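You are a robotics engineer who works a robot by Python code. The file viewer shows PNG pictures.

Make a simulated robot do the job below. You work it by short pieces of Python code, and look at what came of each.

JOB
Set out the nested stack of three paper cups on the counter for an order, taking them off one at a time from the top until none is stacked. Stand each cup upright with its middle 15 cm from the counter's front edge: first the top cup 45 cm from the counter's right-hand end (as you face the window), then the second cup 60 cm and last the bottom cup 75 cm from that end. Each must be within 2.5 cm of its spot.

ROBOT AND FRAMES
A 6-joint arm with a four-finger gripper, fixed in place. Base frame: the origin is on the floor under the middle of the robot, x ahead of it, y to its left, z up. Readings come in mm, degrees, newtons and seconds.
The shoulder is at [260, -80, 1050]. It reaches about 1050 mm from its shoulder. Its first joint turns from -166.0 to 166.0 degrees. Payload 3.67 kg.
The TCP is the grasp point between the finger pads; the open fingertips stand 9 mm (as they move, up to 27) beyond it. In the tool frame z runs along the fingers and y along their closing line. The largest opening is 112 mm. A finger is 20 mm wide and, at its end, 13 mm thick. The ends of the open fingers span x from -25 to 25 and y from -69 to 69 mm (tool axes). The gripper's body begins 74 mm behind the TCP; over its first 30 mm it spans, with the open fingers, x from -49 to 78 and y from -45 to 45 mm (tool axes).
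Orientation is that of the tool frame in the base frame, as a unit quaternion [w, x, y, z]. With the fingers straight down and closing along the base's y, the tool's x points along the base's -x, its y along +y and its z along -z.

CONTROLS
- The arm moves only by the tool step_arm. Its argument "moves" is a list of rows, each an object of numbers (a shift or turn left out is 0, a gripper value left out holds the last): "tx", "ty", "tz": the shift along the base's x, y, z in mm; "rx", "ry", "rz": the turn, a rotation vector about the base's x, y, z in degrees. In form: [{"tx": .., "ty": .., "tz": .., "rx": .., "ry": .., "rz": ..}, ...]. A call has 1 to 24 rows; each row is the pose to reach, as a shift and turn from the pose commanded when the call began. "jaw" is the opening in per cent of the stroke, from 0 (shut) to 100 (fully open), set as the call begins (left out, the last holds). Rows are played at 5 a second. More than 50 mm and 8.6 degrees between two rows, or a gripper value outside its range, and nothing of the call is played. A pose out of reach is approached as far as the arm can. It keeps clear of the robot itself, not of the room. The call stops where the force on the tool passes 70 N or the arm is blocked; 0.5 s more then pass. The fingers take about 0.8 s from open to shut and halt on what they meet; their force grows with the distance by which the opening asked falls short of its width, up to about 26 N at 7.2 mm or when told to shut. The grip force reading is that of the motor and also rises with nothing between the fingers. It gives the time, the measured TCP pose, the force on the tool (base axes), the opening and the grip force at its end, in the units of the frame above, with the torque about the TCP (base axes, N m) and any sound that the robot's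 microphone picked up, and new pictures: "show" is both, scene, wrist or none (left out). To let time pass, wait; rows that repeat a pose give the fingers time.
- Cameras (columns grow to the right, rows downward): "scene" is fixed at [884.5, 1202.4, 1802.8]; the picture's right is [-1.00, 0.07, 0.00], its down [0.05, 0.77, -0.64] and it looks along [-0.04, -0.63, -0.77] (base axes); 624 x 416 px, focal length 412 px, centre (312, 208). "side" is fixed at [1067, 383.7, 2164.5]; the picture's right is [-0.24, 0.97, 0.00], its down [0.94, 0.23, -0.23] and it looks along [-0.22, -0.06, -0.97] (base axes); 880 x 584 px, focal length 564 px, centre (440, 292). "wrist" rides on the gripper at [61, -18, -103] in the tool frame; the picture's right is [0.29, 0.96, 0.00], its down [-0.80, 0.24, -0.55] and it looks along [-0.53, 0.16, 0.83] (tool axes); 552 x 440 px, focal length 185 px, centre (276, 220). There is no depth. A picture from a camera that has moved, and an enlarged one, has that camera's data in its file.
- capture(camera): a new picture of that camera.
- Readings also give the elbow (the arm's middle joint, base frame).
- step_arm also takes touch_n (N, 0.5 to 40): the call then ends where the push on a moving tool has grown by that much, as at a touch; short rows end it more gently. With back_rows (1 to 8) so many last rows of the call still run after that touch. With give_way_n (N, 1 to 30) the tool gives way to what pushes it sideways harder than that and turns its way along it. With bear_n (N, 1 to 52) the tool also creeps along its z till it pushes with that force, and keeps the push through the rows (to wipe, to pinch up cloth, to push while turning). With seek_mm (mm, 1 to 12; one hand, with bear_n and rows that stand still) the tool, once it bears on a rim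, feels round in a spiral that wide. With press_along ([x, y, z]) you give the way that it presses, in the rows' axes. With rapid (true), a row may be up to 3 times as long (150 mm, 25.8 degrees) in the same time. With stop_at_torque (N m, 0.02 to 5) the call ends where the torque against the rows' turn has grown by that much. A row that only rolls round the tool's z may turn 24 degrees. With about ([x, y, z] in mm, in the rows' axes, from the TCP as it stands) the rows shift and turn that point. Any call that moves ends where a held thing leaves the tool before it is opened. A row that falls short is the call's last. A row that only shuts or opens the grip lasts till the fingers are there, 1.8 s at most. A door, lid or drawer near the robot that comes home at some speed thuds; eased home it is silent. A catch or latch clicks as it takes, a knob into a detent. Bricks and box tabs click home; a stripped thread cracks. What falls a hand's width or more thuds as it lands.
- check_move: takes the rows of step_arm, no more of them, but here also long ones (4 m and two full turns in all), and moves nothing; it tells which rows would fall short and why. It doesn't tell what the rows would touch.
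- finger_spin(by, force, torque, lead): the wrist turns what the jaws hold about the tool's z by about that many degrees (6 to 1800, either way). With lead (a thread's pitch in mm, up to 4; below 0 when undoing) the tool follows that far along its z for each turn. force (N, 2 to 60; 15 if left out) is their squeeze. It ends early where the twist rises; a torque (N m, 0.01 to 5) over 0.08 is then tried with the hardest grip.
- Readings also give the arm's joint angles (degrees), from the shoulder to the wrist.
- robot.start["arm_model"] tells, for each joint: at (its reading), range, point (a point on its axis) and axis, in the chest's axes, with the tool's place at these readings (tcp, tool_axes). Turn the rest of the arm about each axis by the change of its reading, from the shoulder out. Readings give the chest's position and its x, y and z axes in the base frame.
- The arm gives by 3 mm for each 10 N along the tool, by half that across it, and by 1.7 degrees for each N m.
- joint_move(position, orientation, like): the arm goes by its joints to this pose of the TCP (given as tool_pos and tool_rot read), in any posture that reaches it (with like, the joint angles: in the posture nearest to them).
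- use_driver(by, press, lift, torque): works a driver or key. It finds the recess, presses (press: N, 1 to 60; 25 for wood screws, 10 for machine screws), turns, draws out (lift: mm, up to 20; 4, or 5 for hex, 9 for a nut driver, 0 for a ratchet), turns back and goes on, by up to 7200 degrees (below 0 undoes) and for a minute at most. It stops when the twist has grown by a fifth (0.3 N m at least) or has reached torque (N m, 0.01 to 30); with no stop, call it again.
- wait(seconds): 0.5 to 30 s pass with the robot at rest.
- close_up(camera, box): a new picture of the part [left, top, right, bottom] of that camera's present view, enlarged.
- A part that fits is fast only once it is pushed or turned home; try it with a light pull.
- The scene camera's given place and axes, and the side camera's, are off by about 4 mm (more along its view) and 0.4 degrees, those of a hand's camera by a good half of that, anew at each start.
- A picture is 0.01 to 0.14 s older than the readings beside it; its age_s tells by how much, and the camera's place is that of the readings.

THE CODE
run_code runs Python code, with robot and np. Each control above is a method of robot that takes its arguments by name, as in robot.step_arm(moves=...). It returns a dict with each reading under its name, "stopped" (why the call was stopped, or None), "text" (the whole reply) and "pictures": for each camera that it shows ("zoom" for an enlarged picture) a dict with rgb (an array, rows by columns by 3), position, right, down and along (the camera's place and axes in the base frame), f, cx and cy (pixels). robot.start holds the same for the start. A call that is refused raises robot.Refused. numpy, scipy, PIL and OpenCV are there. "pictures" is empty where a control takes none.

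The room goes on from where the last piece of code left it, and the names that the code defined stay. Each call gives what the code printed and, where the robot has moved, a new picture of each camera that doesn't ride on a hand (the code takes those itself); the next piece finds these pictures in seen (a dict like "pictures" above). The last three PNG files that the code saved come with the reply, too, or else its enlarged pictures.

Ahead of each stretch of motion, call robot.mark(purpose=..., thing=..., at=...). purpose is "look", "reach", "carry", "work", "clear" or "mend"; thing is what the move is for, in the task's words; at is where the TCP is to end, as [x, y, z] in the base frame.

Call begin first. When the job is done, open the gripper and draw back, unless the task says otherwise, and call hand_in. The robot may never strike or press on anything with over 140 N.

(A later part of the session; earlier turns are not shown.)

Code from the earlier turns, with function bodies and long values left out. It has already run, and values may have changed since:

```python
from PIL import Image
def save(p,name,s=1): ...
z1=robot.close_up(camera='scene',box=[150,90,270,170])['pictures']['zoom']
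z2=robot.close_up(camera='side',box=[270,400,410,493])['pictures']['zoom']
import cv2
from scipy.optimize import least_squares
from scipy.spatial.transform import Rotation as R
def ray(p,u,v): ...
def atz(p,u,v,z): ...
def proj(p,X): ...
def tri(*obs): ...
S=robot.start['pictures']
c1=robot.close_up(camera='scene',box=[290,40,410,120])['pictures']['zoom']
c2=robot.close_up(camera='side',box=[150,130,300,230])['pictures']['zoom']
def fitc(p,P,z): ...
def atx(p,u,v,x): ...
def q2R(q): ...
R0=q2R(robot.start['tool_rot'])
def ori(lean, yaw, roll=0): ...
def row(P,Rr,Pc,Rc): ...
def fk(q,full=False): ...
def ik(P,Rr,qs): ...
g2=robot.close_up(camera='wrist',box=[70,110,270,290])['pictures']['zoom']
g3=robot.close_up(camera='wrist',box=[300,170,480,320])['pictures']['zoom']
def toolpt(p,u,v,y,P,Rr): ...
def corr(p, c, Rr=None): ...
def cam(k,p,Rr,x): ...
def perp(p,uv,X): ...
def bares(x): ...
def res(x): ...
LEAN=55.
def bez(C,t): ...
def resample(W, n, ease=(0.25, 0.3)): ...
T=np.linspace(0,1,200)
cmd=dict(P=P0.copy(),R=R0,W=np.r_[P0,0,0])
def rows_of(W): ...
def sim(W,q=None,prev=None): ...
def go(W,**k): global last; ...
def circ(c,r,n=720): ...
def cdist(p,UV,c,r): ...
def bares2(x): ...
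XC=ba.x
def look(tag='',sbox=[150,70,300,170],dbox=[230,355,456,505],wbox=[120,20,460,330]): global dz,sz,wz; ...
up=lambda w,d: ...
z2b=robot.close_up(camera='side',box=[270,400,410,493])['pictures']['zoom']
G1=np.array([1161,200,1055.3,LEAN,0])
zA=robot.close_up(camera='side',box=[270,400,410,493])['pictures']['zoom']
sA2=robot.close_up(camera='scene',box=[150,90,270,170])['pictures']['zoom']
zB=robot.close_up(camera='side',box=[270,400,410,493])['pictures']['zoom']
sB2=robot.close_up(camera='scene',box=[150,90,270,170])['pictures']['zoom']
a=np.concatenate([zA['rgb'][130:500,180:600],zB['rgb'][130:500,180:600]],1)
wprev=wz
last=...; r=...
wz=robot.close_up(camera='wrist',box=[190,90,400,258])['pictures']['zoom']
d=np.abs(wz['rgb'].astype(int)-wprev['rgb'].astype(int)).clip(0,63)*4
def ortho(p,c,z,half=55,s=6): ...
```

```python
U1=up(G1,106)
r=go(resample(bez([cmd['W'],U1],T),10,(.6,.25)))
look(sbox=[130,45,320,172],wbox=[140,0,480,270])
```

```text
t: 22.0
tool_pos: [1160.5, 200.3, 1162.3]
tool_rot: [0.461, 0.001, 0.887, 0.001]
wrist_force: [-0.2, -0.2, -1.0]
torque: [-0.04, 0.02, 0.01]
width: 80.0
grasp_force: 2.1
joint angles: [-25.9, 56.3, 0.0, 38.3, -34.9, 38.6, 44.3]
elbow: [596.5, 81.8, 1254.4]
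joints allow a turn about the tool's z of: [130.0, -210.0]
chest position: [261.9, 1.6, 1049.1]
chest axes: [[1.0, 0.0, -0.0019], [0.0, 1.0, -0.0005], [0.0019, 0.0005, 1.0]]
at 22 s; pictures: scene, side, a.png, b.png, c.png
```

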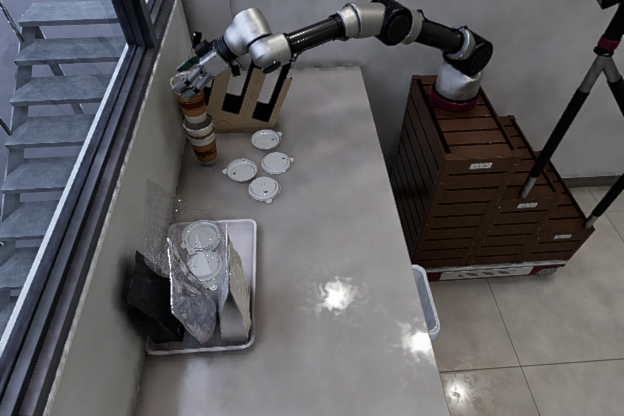

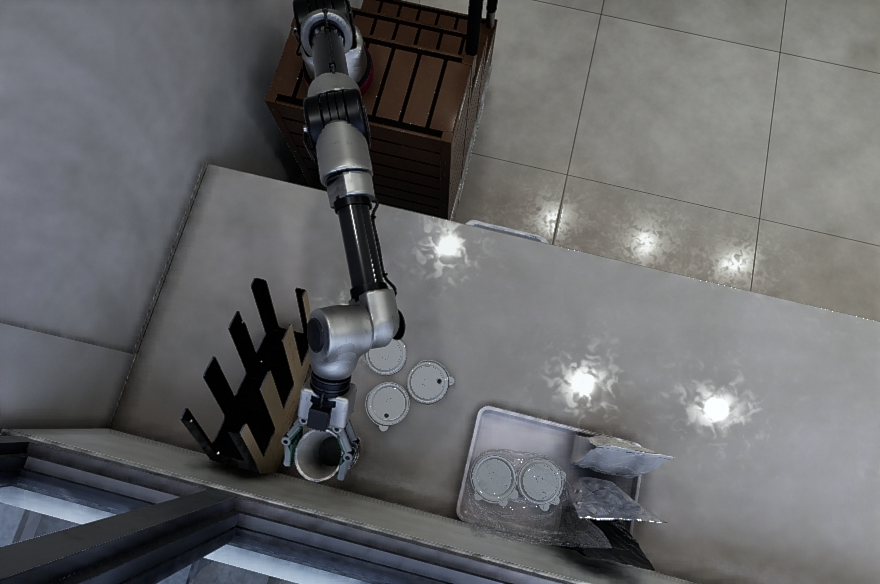

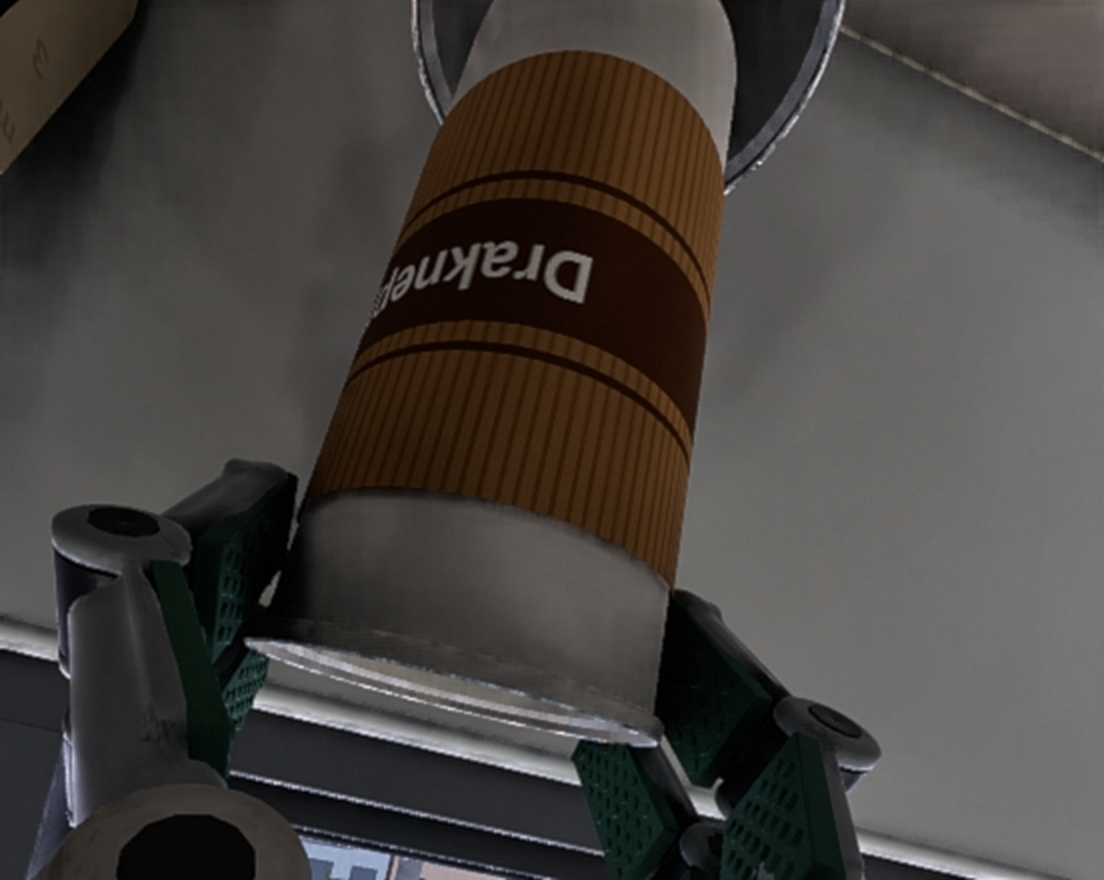

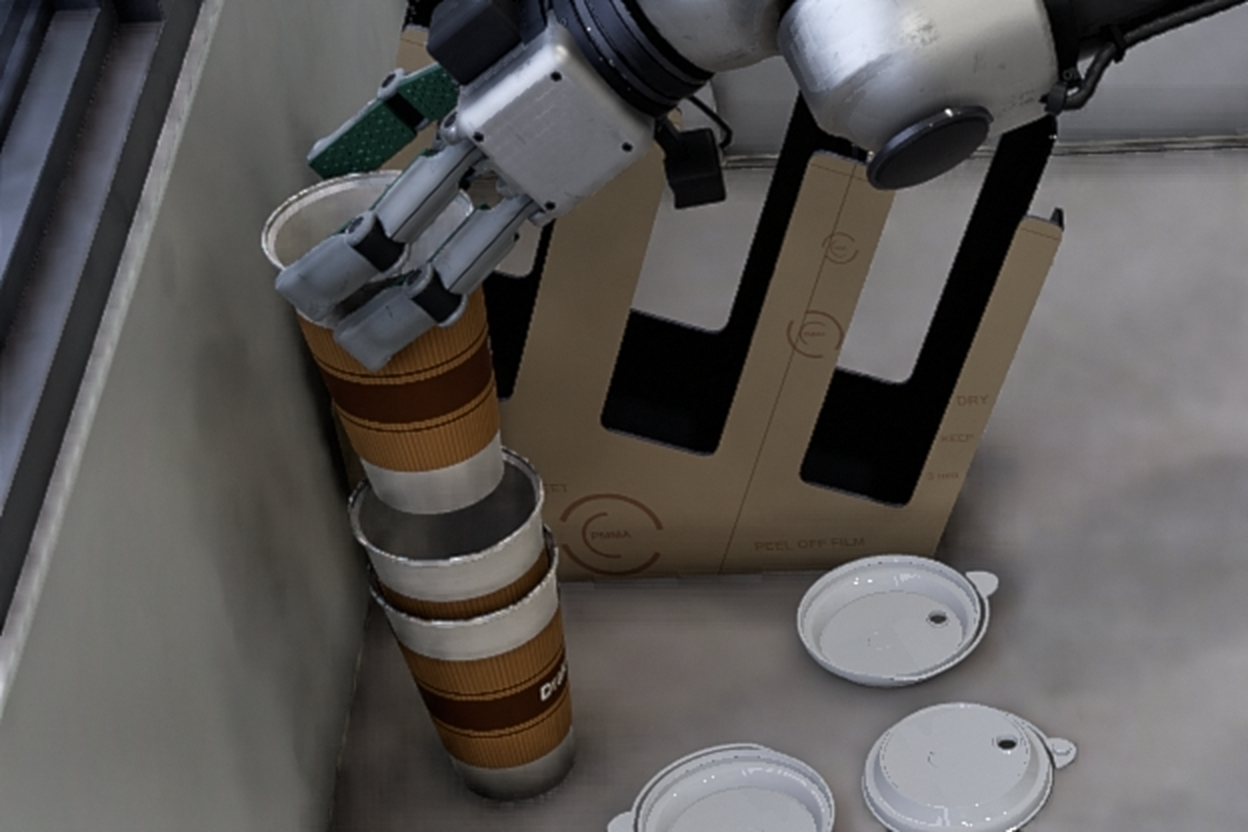

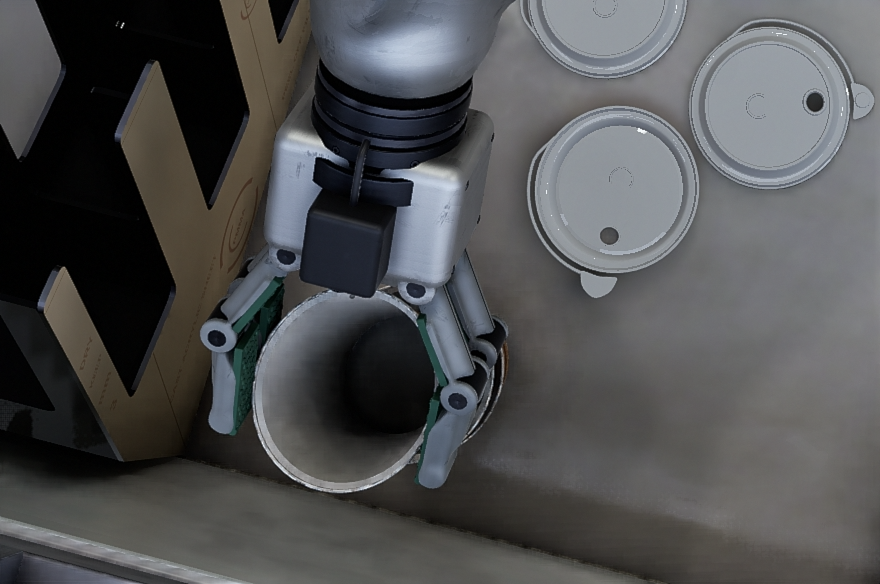

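```python
Pn=np.array(last['tool_pos'])
sc=cam('s',sz,None,XC)
b=np.array([(372,492),(395,509),(425,514),(460,510),(490,496),(503,475)])/2
s=least_squares(lambda x:cdist(sc,b,[x[0],200.3,x[1]],28.6),[1161,1036]);print('bottom',s.x,s.x-Pn[[0,2]],s.fun.round(1))
ZC=857.5
for nm,p,uvs in (('side',cam('d',S['side'],None,XC),[(300,185),(440,217),(560,246),(750,290)]),('c2',cam('d',c2,None,XC),[(341,197),(879,323),(196,583)]),('c1',cam('s',c1,None,XC),[(362,134),(435,415),(2,149)]),('w',cam('w',g2,R0,XC),[(803/2,110/2),(550,104),(368,315)]),('w',cam('w',g3,R0,XC),[(122,0.5),(550,134)])):
    print(nm,[atz(p,u,v,ZC)[:2].round(1) for u,v in uvs])
SP=[np.array([734.5,y-329.5]) for y in (450,600,750)]
def place(i,yaw,dz):
    d=R.from_euler('z',yaw,degrees=True).apply([1.5,0,0])
    return np.array([SP[i][0]-d[0],SP[i][1]-d[1],ZC+126.5+dz,LEAN,yaw])
A1=place(0,-35,12)
Wc=resample(bez([cmd['W'],[980,215,1180,LEAN,-5],[760,190,1130,LEAN,-30],up(A1,70),A1],T),20,(.25,.35))
sim(Wc);print(robot.check_move(moves=rows_of(Wc))['text'])
```

```text
bottom [1162.50519489 1036.60328328] [   2.00519489 -125.69671672] [ 1.6 -0.4 -0.9 -0.2  1.   0.7]
side [array([584.1, -89. ]), array([582.3, 269.7]), array([584.6, 570.8]), array([ 583.6, 1032.8])]
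c2 [array([ 584.7, -330. ]), array([584.8, -88.4]), array([ 765.3, -330.9])]
c1 [array([ 585.1, -327.5]), array([584.9,  27.8]), array([ 873.7, -327.9])]
w [array([ 583.3, -330.1]), array([ 585.3, -172. ]), array([ 937.4, -331.1])]
w [array([585.7, -11.9]), array([584.3, 501.1])]
[1155  201 1162   55    0] q [-26  55  42 -37  37  47] dq 3 e 0.0 step 7 0.2 [ 961.  201. 1298.]
[1141  201 1163   55   -1] q [-26  51  49 -41  35  52] dq 7 e 0.0 step 14 0.5 [ 947.  204. 1299.]
[1120  203 1164   55   -1] q [-27  47  58 -47  33  59] dq 9 e 0.0 step 21 0.8 [ 926.  208. 1300.]
[1092  204 1165   55   -3] q [-28  42  67 -54  31  69] dq 9 e 0.0 step 28 1.3 [ 899.  213. 1300.]
[1058  204 1164   55   -5] q [-29  37  77 -62  31  79] dq 10 e 0.0 step 34 1.9 [ 865.  220. 1300.]
[1023  203 1162   55   -7] q [-31  33  85 -68  33  88] dq 9 e 0.0 step 35 2.3 [ 830.  226. 1298.]
[ 988  201 1159   55   -9] q [-32  30  92 -72  35  96] dq 8 e 0.0 step 35 2.5 [ 797.  233. 1294.]
[ 953  198 1154   55  -12] q [-34  26  98 -75  38 102] dq 6 e 0.0 step 35 2.7 [ 764.  239. 1289.]
[ 920  194 1147   55  -15] q [-36  24 103 -77  41 108] dq 6 e 0.0 step 35 2.9 [ 733.  244. 1283.]
[ 887  188 1139   55  -18] q [-38  21 108 -77  44 113] dq 5 e 0.0 step 34 3.0 [ 702.  248. 1275.]
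[ 855  181 1129   55  -21] q [-40  19 113 -77  48 118] dq 5 e 0.0 step 34 3.1 [ 674.  251. 1265.]
[ 824  173 1117   55  -24] q [-42  18 117 -77  51 123] dq 5 e 0.0 step 34 3.1 [ 647.  253. 1252.]
[ 795  163 1101   55  -27] q [-44  17 121 -76  53 127] dq 5 e 0.0 step 34 3.1 [ 623.  252. 1237.]
[ 770  151 1083   55  -30] q [-46  16 125 -76  55 133] dq 5 e 0.0 step 33 2.9 [ 602.  249. 1218.]
[ 752  140 1063   55  -32] q [-47  16 129 -76  56 137] dq 5 e 0.0 step 29 2.2 [ 588.  244. 1198.]
[ 741  131 1043   55  -34] q [-47  17 131 -77  56 142] dq 4 e 0.0 step 25 1.4 [ 580.  239. 1178.]
[ 736  125 1024   55  -35] q [-47  18 133 -78  56 145] dq 4 e 0.0 step 20 0.7 [ 576.  235. 1160.]
[ 734  122 1010   55  -35] q [-46  20 134 -80  55 148] dq 3 e 0.0 step 15 0.3 [ 575.  233. 1146.]
[ 733  121 1000   55  -35] q [-46  21 134 -81  55 150] dq 2 e 0.0 step 10 0.1 [ 575.  233. 1136.]
[733 121 996  55 -35] q [-46  21 135 -82  55 150] dq 1 e 0.0 step 4 0.0 [ 575.  232. 1132.]
every row is in reach
at 22 s; pictures: scene, side
```

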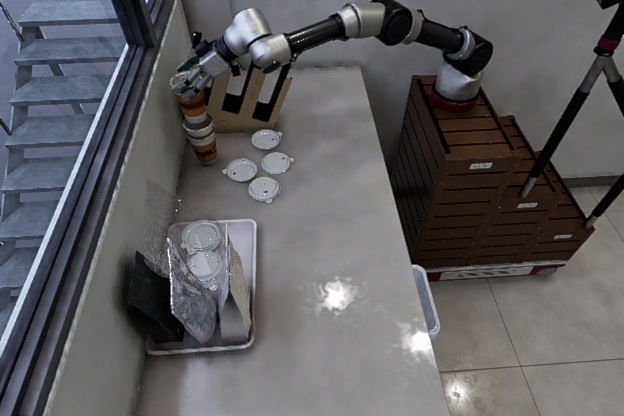

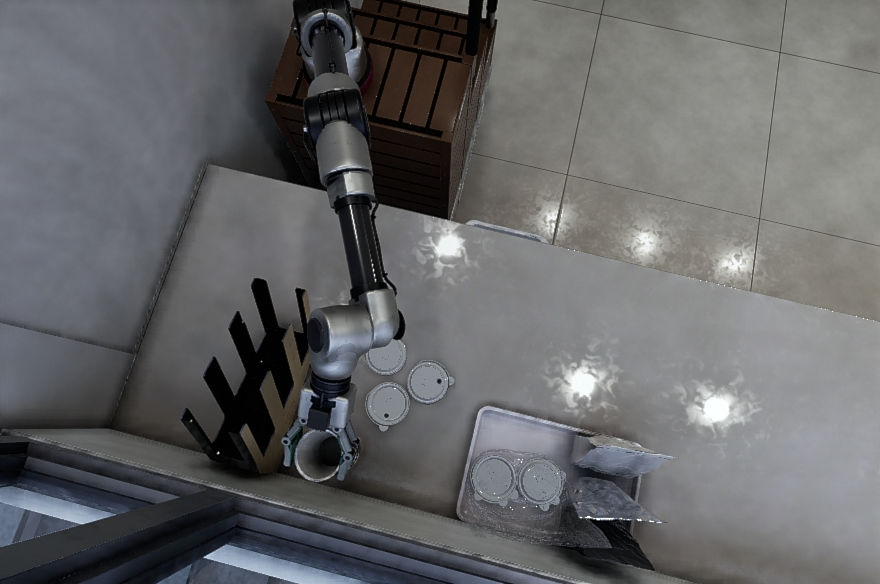

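```python
robot.mark(purpose='carry',thing='top cup',at=place(0,-35,0)[:3].round().tolist())
r=go(Wc)
def boxat(name,X,wd):
    u,v=proj(S[name],X)[0];h=wd*2/3;return [int(u-wd/2),int(v-h/2),int(u+wd/2),int(v+h/2)]
def lookspot(i): look(sbox=boxat('scene',[*SP[i],935],130),dbox=boxat('side',[*SP[i],940],170),wbox=[140,0,480,270])
lookspot(0)
```

```text
t: 26.3
tool_pos: [732.2, 121.1, 996.0]
tool_rot: [0.44, 0.265, 0.847, -0.135]
wrist_force: [-0.1, 0.4, 0.0]
torque: [0.01, -0.02, 0.02]
width: 80.0
grasp_force: 1.5
joint angles: [-46.1, 20.6, 0.0, 135.1, -81.9, 54.6, 150.5]
elbow: [388.9, 57.1, 1431.4]
joints allow a turn about the tool's z of: [20.0, -320.0]
chest position: [261.4, 1.5, 1049.3]
chest axes: [[1.0, 0.0, -0.0014], [0.0, 1.0, -0.0004], [0.0014, 0.0004, 1.0]]
at 26 s; pictures: scene, side, a.png, b.png, c.png
```

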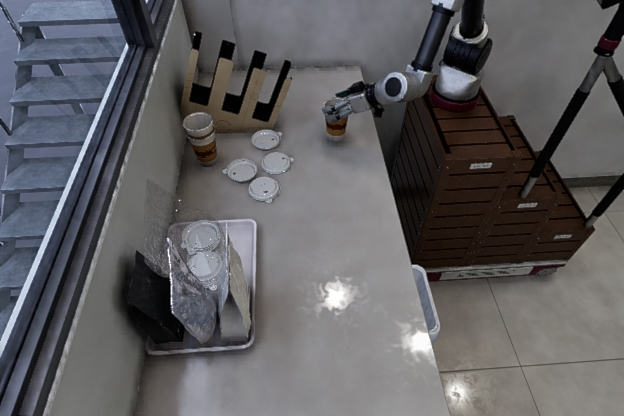

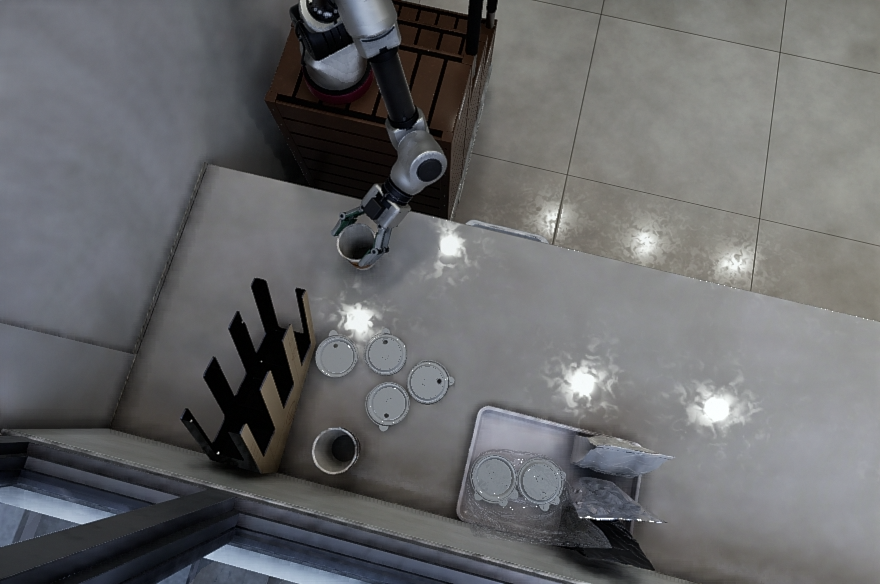

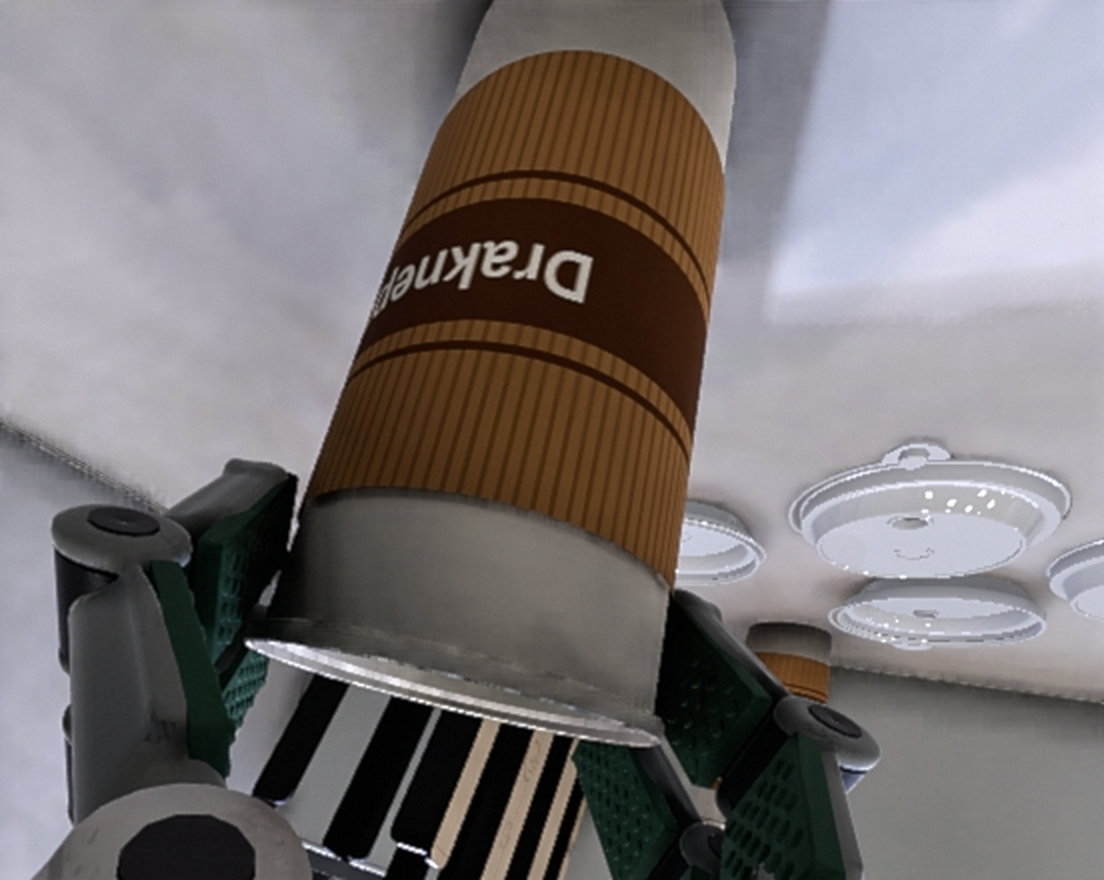

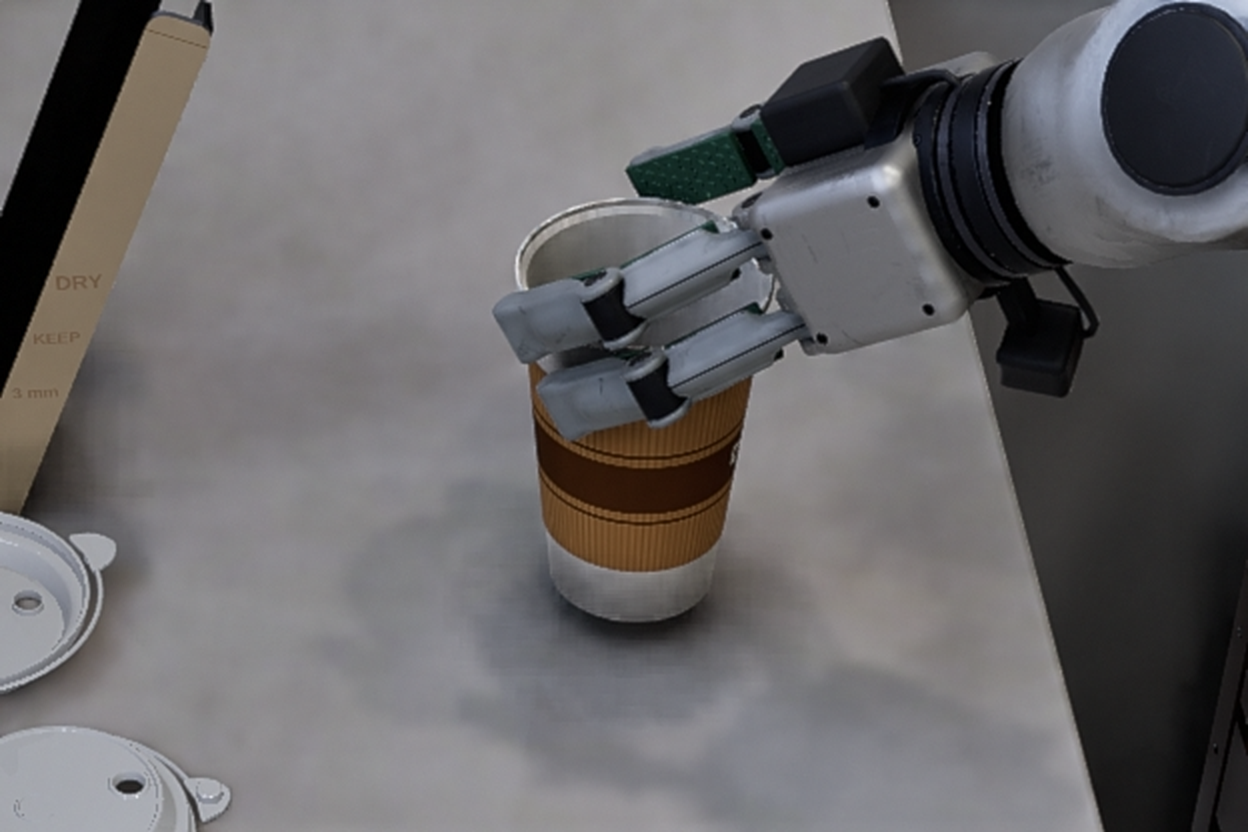

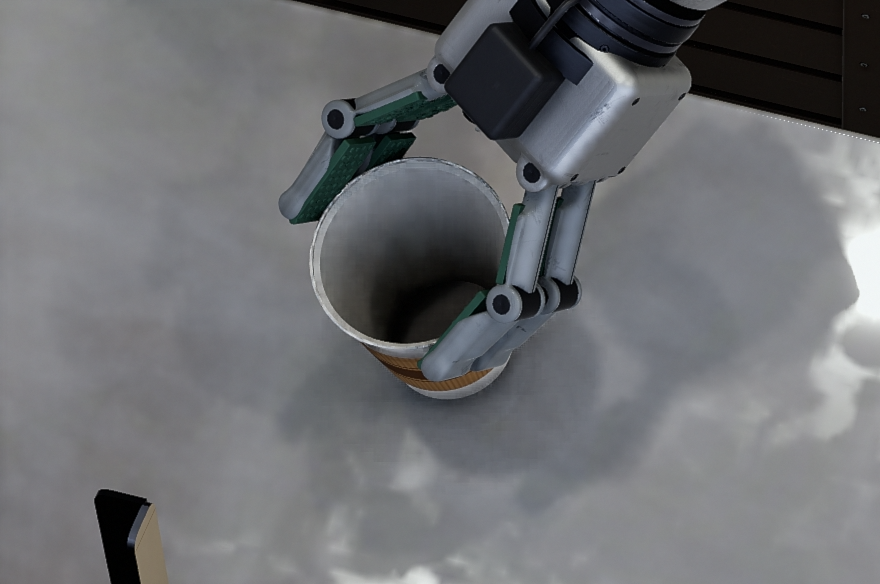

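```python
D1=place(0,-35,-1.5)
r=go(resample(bez([cmd['W'],D1],T),5,(.1,.7)),touch_n=1.5)
lookspot(0)
```

```text
t: 27.9
tool_pos: [732.6, 122.2, 984.3]
tool_rot: [0.44, 0.265, 0.847, -0.136]
wrist_force: [-0.2, -0.4, 0.6]
torque: [0.02, 0.01, 0.01]
width: 80.0
grasp_force: 2.1
joint angles: [-45.9, 21.9, 0.0, 135.5, -83.3, 54.2, 152.5]
elbow: [400.8, 59.9, 1427.5]
joints allow a turn about the tool's z of: [20.0, -320.0]
chest position: [261.4, 1.5, 1049.3]
chest axes: [[1.0, 0.0, -0.0014], [0.0, 1.0, -0.0004], [0.0014, 0.0004, 1.0]]
stopped in row 5: the force on the tool changed by as much as was asked; the commanded pose now lies on the row's line, as far along as the tool got
at 28 s; pictures: scene, side, a.png, b.png, c.png
```

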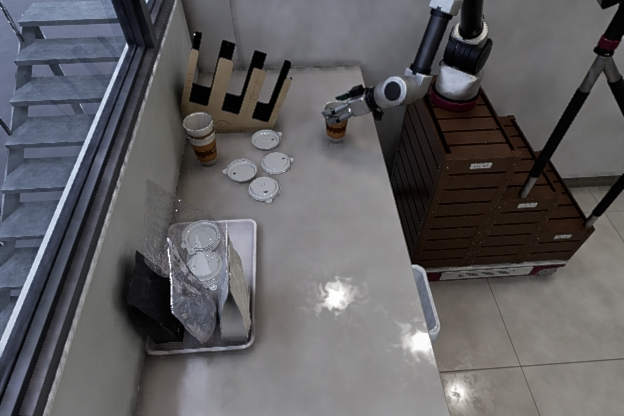

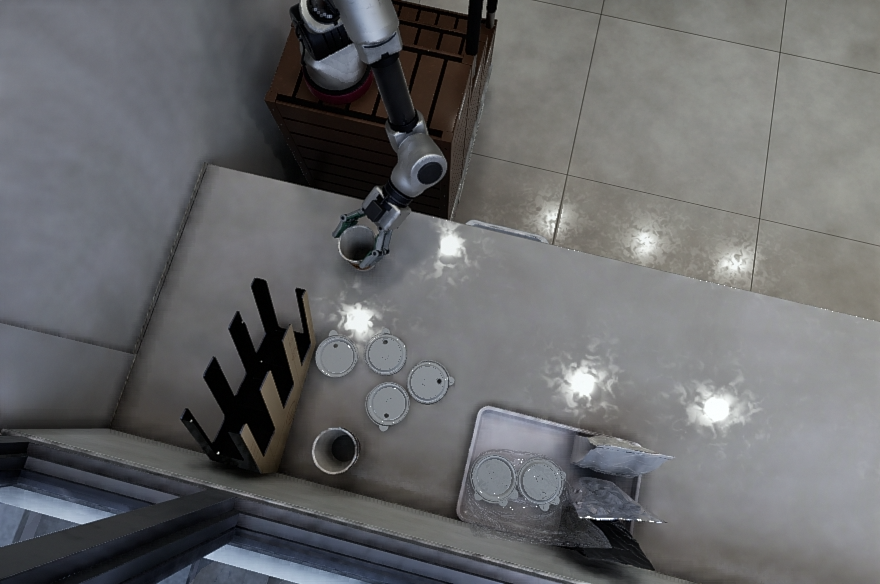

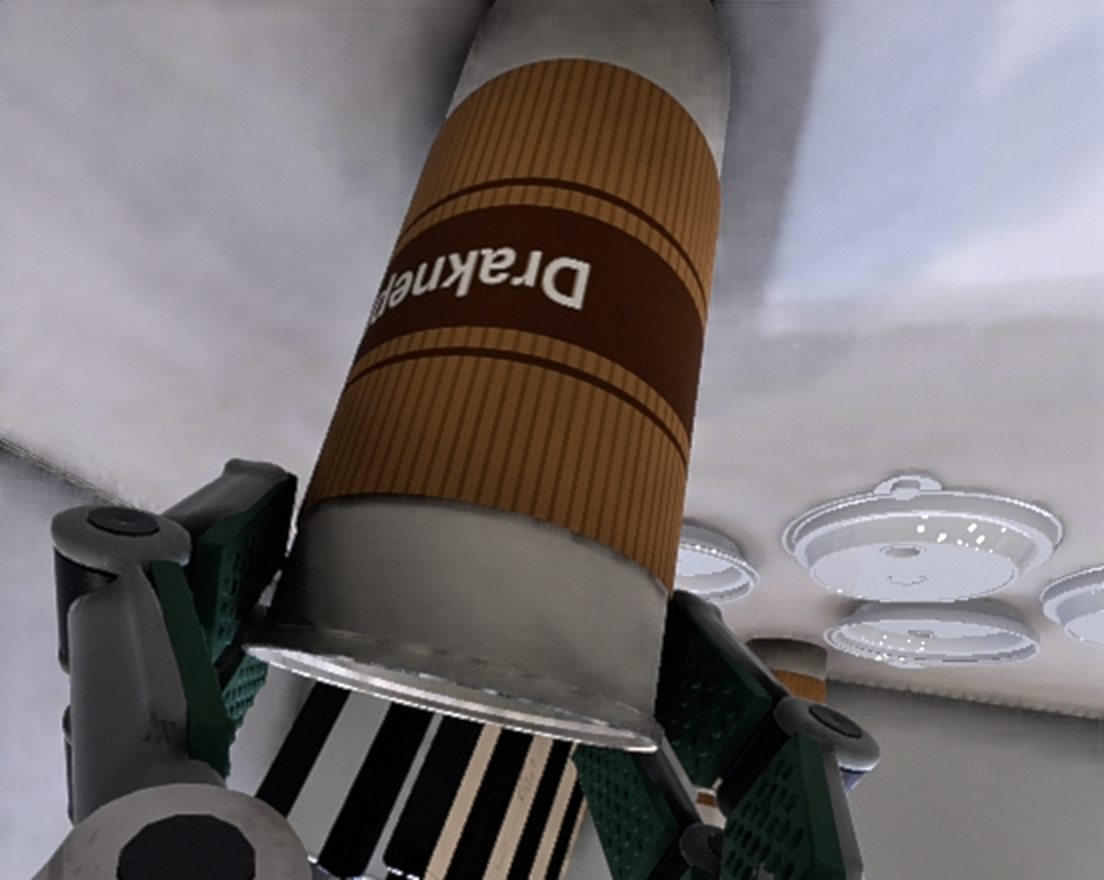

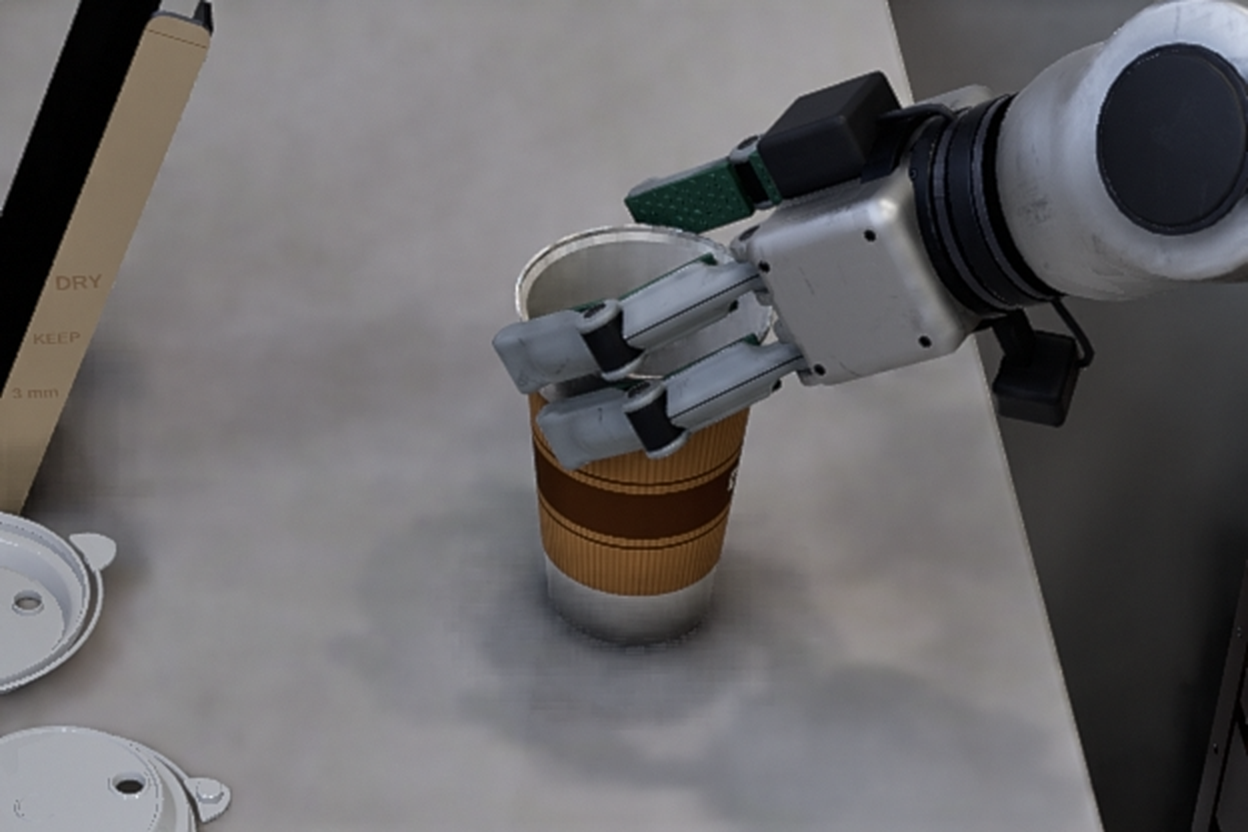

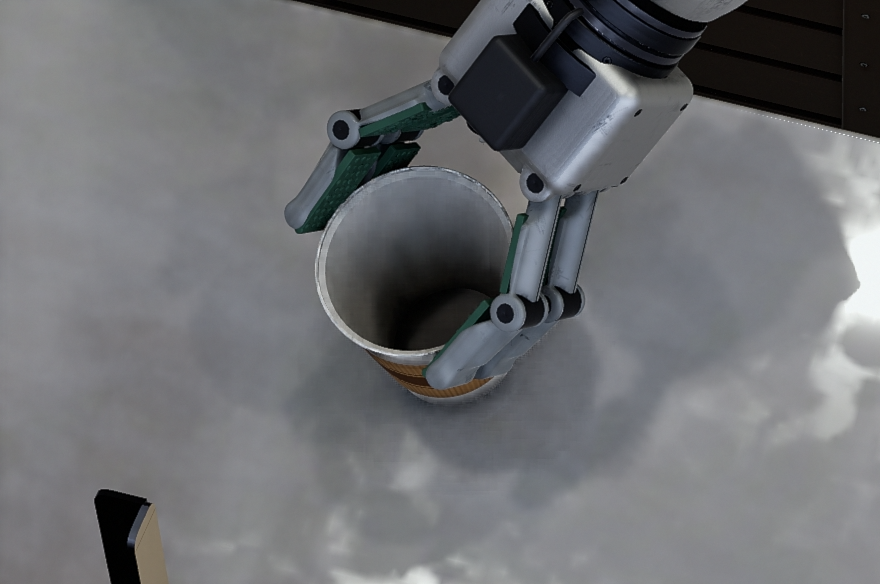

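```python
w_=np.array([D1[0],D1[1],984.2,LEAN,-35]);cmd.update(P=w_[:3].copy(),W=w_)
robot.mark(purpose='clear',thing='top cup',at=[735,130,1050])
r=go([cmd['W']],jaw=100)
z1c=robot.close_up(camera='scene',box=[150,90,270,170])['pictures']['zoom']
z2c=robot.close_up(camera='side',box=[270,400,410,493])['pictures']['zoom']
c2c=(1161.5,199.5)
Image.fromarray(np.concatenate([ortho(cam('d',z2c,None,XC),c2c,1020.7),ortho(cam('s',z1c,None,XC),c2c,1020.7),ortho(cam('s',z1,None,XC),(1161,199.3),1054.6)],1)).save('a.png')
save(robot.close_up(camera='side',box=boxat('side',[*SP[0],940],170))['pictures']['zoom'],'b.png')
save(z1c,'c.png',2)
```

```text
t: 28.9
tool_pos: [732.6, 122.2, 984.3]
tool_rot: [0.44, 0.268, 0.846, -0.138]
wrist_force: [0.0, -1.0, -0.2]
mean force: [0.13, 0.25, -0.13]
torque: [0.04, -0.01, 0.01]
width: 111.6
grasp_force: 0.1
joint angles: [-46.0, 22.1, 0.0, 135.2, -82.6, 54.5, 152.3]
elbow: [395.9, 61.4, 1428.6]
joints allow a turn about the tool's z of: [20.0, -320.0]
chest position: [261.4, 1.5, 1049.3]
chest axes: [[1.0, 0.0, -0.0014], [0.0, 1.0, -0.0004], [0.0014, 0.0004, 1.0]]
at 29 s; pictures: scene, side, a.png, b.png, c.png
```

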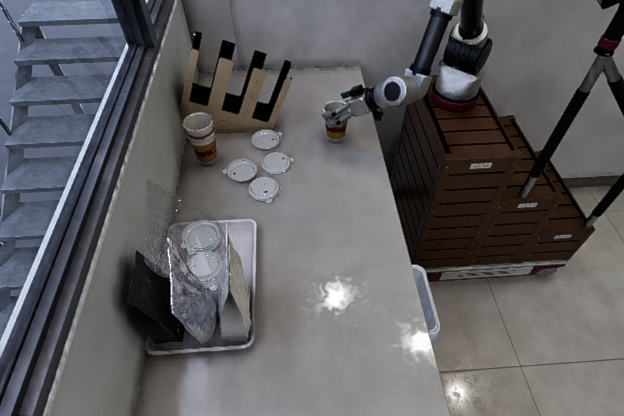

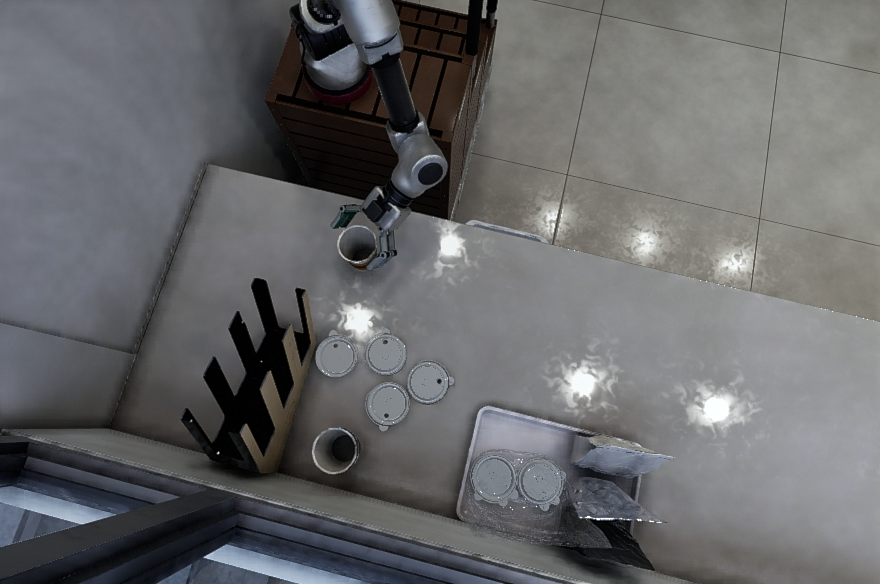

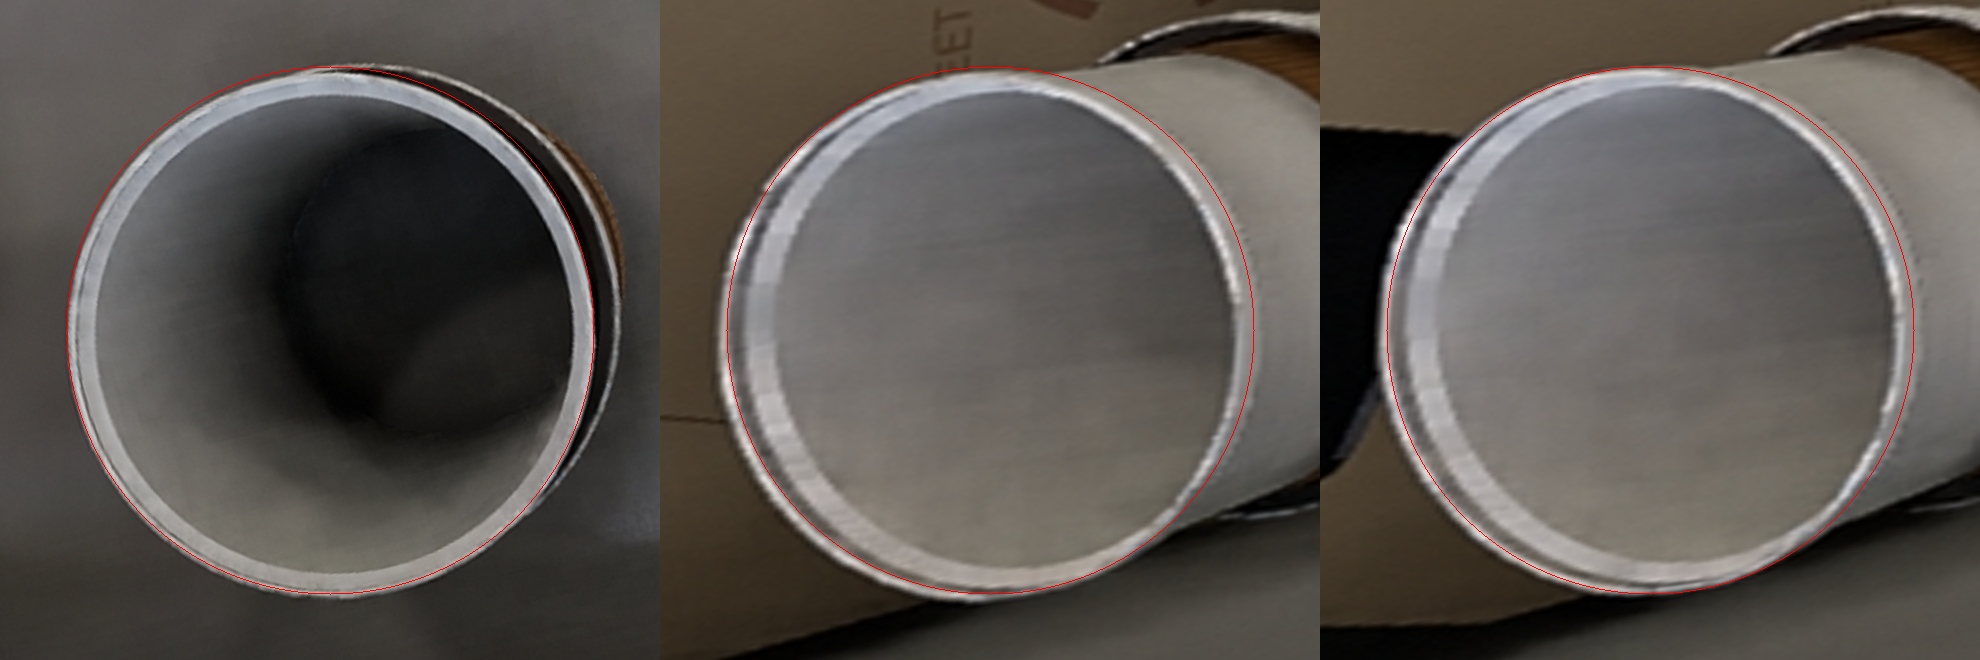

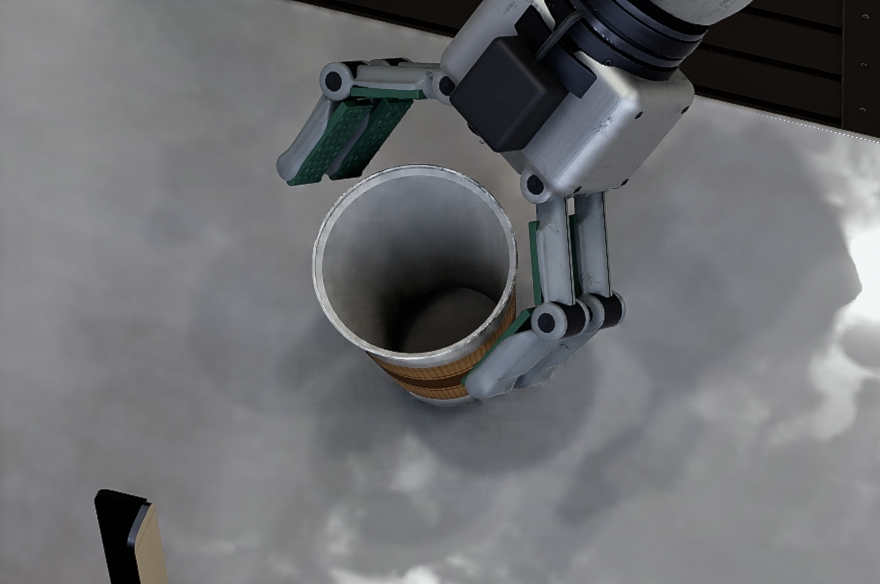

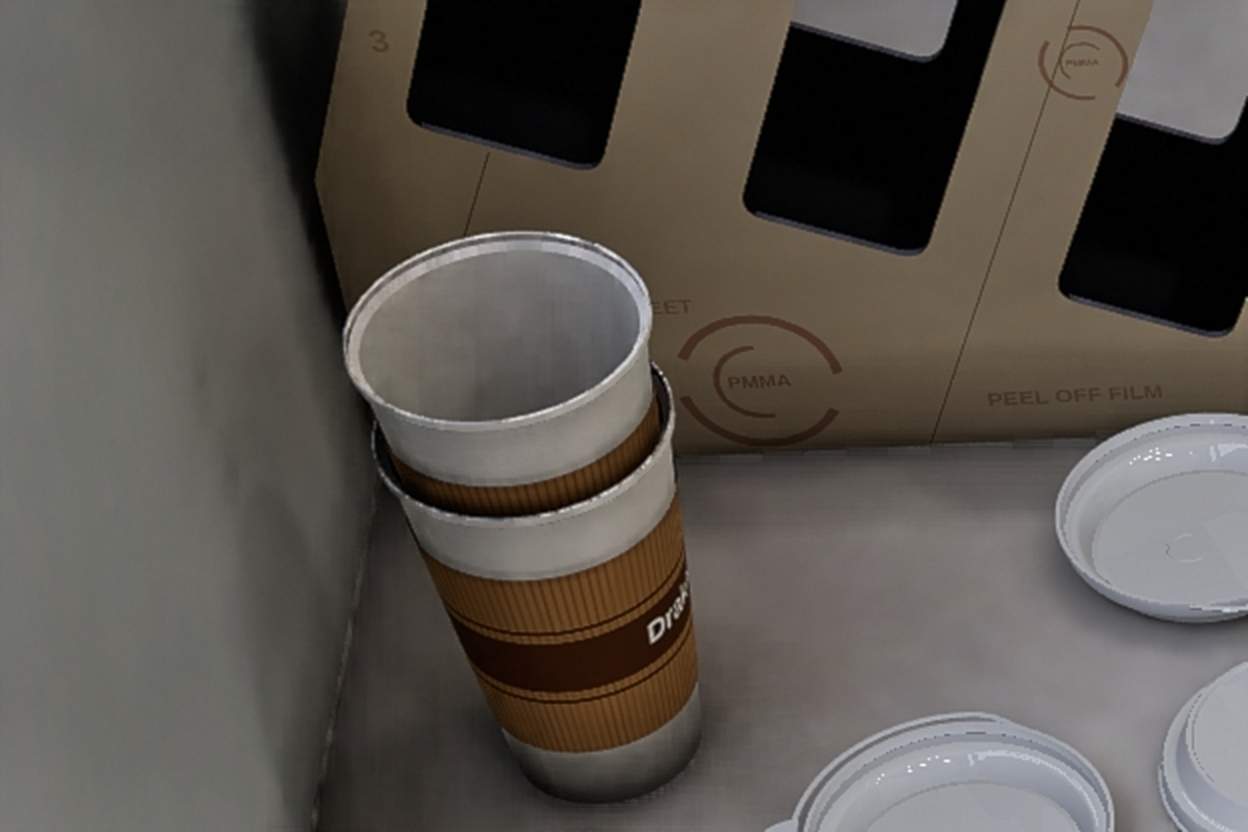

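```python
C1=np.array([735,130,1050,LEAN,-33])
Wd=resample(bez([cmd['W'],up(cmd['W'],45),C1],T),4,(.5,.2))
G2=np.array([1161.5,199.5,1020.5,LEAN,0])
We=resample(bez([C1,[800,200,1105,LEAN,-22],[960,205,1100,LEAN,-3],[1080,199.5,1065,LEAN,0],G2],T),19,(.2,.45))
q=sim(Wd);sim(We,q,C1)
r=go(Wd)
ck=robot.check_move(moves=rows_of(We))['text'];print(ck)
if not r['stopped'] and ck.startswith('every'):
    robot.mark(purpose='reach',thing='second cup',at=G2[:3].tolist())
    r=go(We)
look(wbox=[170,70,420,270])
```

```text
[733 121 992  55 -35] q [-46  22 135 -82  55 151] dq 1 e 0.0 step 8 0.0 [ 575.  232. 1128.]
[ 733  122 1012   55  -35] q [-46  19 134 -80  55 148] dq 3 e 0.0 step 20 0.2 [ 574.  233. 1148.]
[ 734  126 1036   55  -34] q [-47  17 133 -78  56 143] dq 4 e 0.0 step 24 0.8 [ 574.  234. 1171.]
[ 735  130 1050   55  -33] q [-47  16 132 -77  56 141] dq 3 e 0.0 step 15 1.0 [ 573.  235. 1186.]
[ 739  134 1053   55  -32] q [-47  16 131 -77  56 140] dq 1 e 0.0 step 7 0.7 [ 575.  238. 1189.]
[ 750  143 1060   55  -31] q [-47  16 130 -78  55 138] dq 2 e 0.0 step 16 1.7 [ 583.  242. 1196.]
[ 768  156 1069   55  -28] q [-46  17 127 -79  53 135] dq 3 e 0.0 step 24 2.7 [ 597.  246. 1205.]
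[ 795  168 1078   55  -24] q [-44  18 124 -81  50 131] dq 3 e 0.0 step 31 3.6 [ 619.  248. 1214.]
[ 826  178 1084   55  -21] q [-41  19 120 -84  47 128] dq 4 e 0.0 step 32 3.7 [ 644.  246. 1220.]
[ 857  186 1087   55  -17] q [-39  21 117 -87  43 126] dq 4 e 0.0 step 33 3.5 [ 672.  243. 1223.]
[ 890  191 1088   55  -14] q [-36  24 113 -89  39 123] dq 4 e 0.0 step 33 3.3 [ 702.  237. 1224.]
[ 923  195 1087   55  -11] q [-33  26 109 -91  35 121] dq 4 e 0.0 step 33 3.0 [ 733.  231. 1222.]
[ 957  198 1083   55   -8] q [-31  29 104 -93  31 118] dq 5 e 0.0 step 34 2.7 [ 765.  225. 1219.]
[ 991  199 1078   55   -6] q [-29  33  99 -93  28 115] dq 5 e 0.0 step 34 2.4 [ 798.  219. 1214.]
[1025  200 1071   55   -4] q [-27  37  94 -92  25 111] dq 6 e 0.0 step 35 2.0 [ 831.  213. 1207.]
[1056  200 1063   55   -2] q [-26  40  88 -90  22 107] dq 6 e 0.0 step 32 1.5 [ 862.  208. 1199.]
[1083  200 1055   55   -1] q [-25  44  82 -86  21 102] dq 6 e 0.0 step 29 1.0 [ 890.  204. 1190.]
[1106  200 1046   55   -1] q [-24  48  77 -82  20  96] dq 6 e 0.0 step 25 0.6 [ 913.  202. 1182.]
[1125  200 1038   55    0] q [-24  51  72 -77  20  91] dq 6 e 0.0 step 20 0.3 [ 931.  201. 1174.]
[1140  200 1031   55    0] q [-24  53  68 -72  20  86] dq 5 e 0.0 step 16 0.2 [ 946.  200. 1167.]
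[1151  200 1026   55    0] q [-24  56  64 -69  21  82] dq 4 e 0.0 step 12 0.1 [ 957.  200. 1162.]
[1158  200 1022   55    0] q [-24  57  61 -66  21  79] dq 3 e 0.0 step 8 0.0 [ 964.  200. 1158.]
[1162  200 1020   55    0] q [-24  58  60 -65  21  77] dq 1 e 0.0 step 4 0.0 [ 968.  200. 1156.]
t: 30.1
tool_pos: [733.5, 129.7, 1051.9]
tool_rot: [0.439, 0.253, 0.852, -0.13]
wrist_force: [0.0, -0.4, 0.1]
torque: [0.01, -0.02, 0.01]
width: 111.6
grasp_force: 0.1
joint angles: [-47.4, 15.1, 0.0, 132.2, -76.2, 55.8, 140.2]
elbow: [362.3, 27.6, 1448.8]
joints allow a turn about the tool's z of: [30.0, -310.0]
chest position: [261.3, 1.5, 1049.3]
chest axes: [[1.0, 0.0, -0.0014], [0.0, 1.0, -0.0003], [0.0014, 0.0003, 1.0]]
every row is in reach
t: 34.4
tool_pos: [1161.6, 199.3, 1019.9]
tool_rot: [0.46, -0.003, 0.888, 0.002]
wrist_force: [-0.4, 0.1, -0.2]
torque: [0.04, -0.03, -0.03]
width: 111.6
grasp_force: 0.1
joint angles: [-23.8, 57.3, 0.0, 60.7, -64.0, 21.3, 76.5]
elbow: [605.4, 74.6, 1244.2]
joints allow a turn about the tool's z of: [90.0, -250.0]
chest position: [261.9, 1.6, 1049.1]
chest axes: [[1.0, 0.0, -0.0019], [0.0, 1.0, -0.0005], [0.0019, 0.0005, 1.0]]
at 34 s; pictures: scene, side, a.png, b.png, c.png
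```

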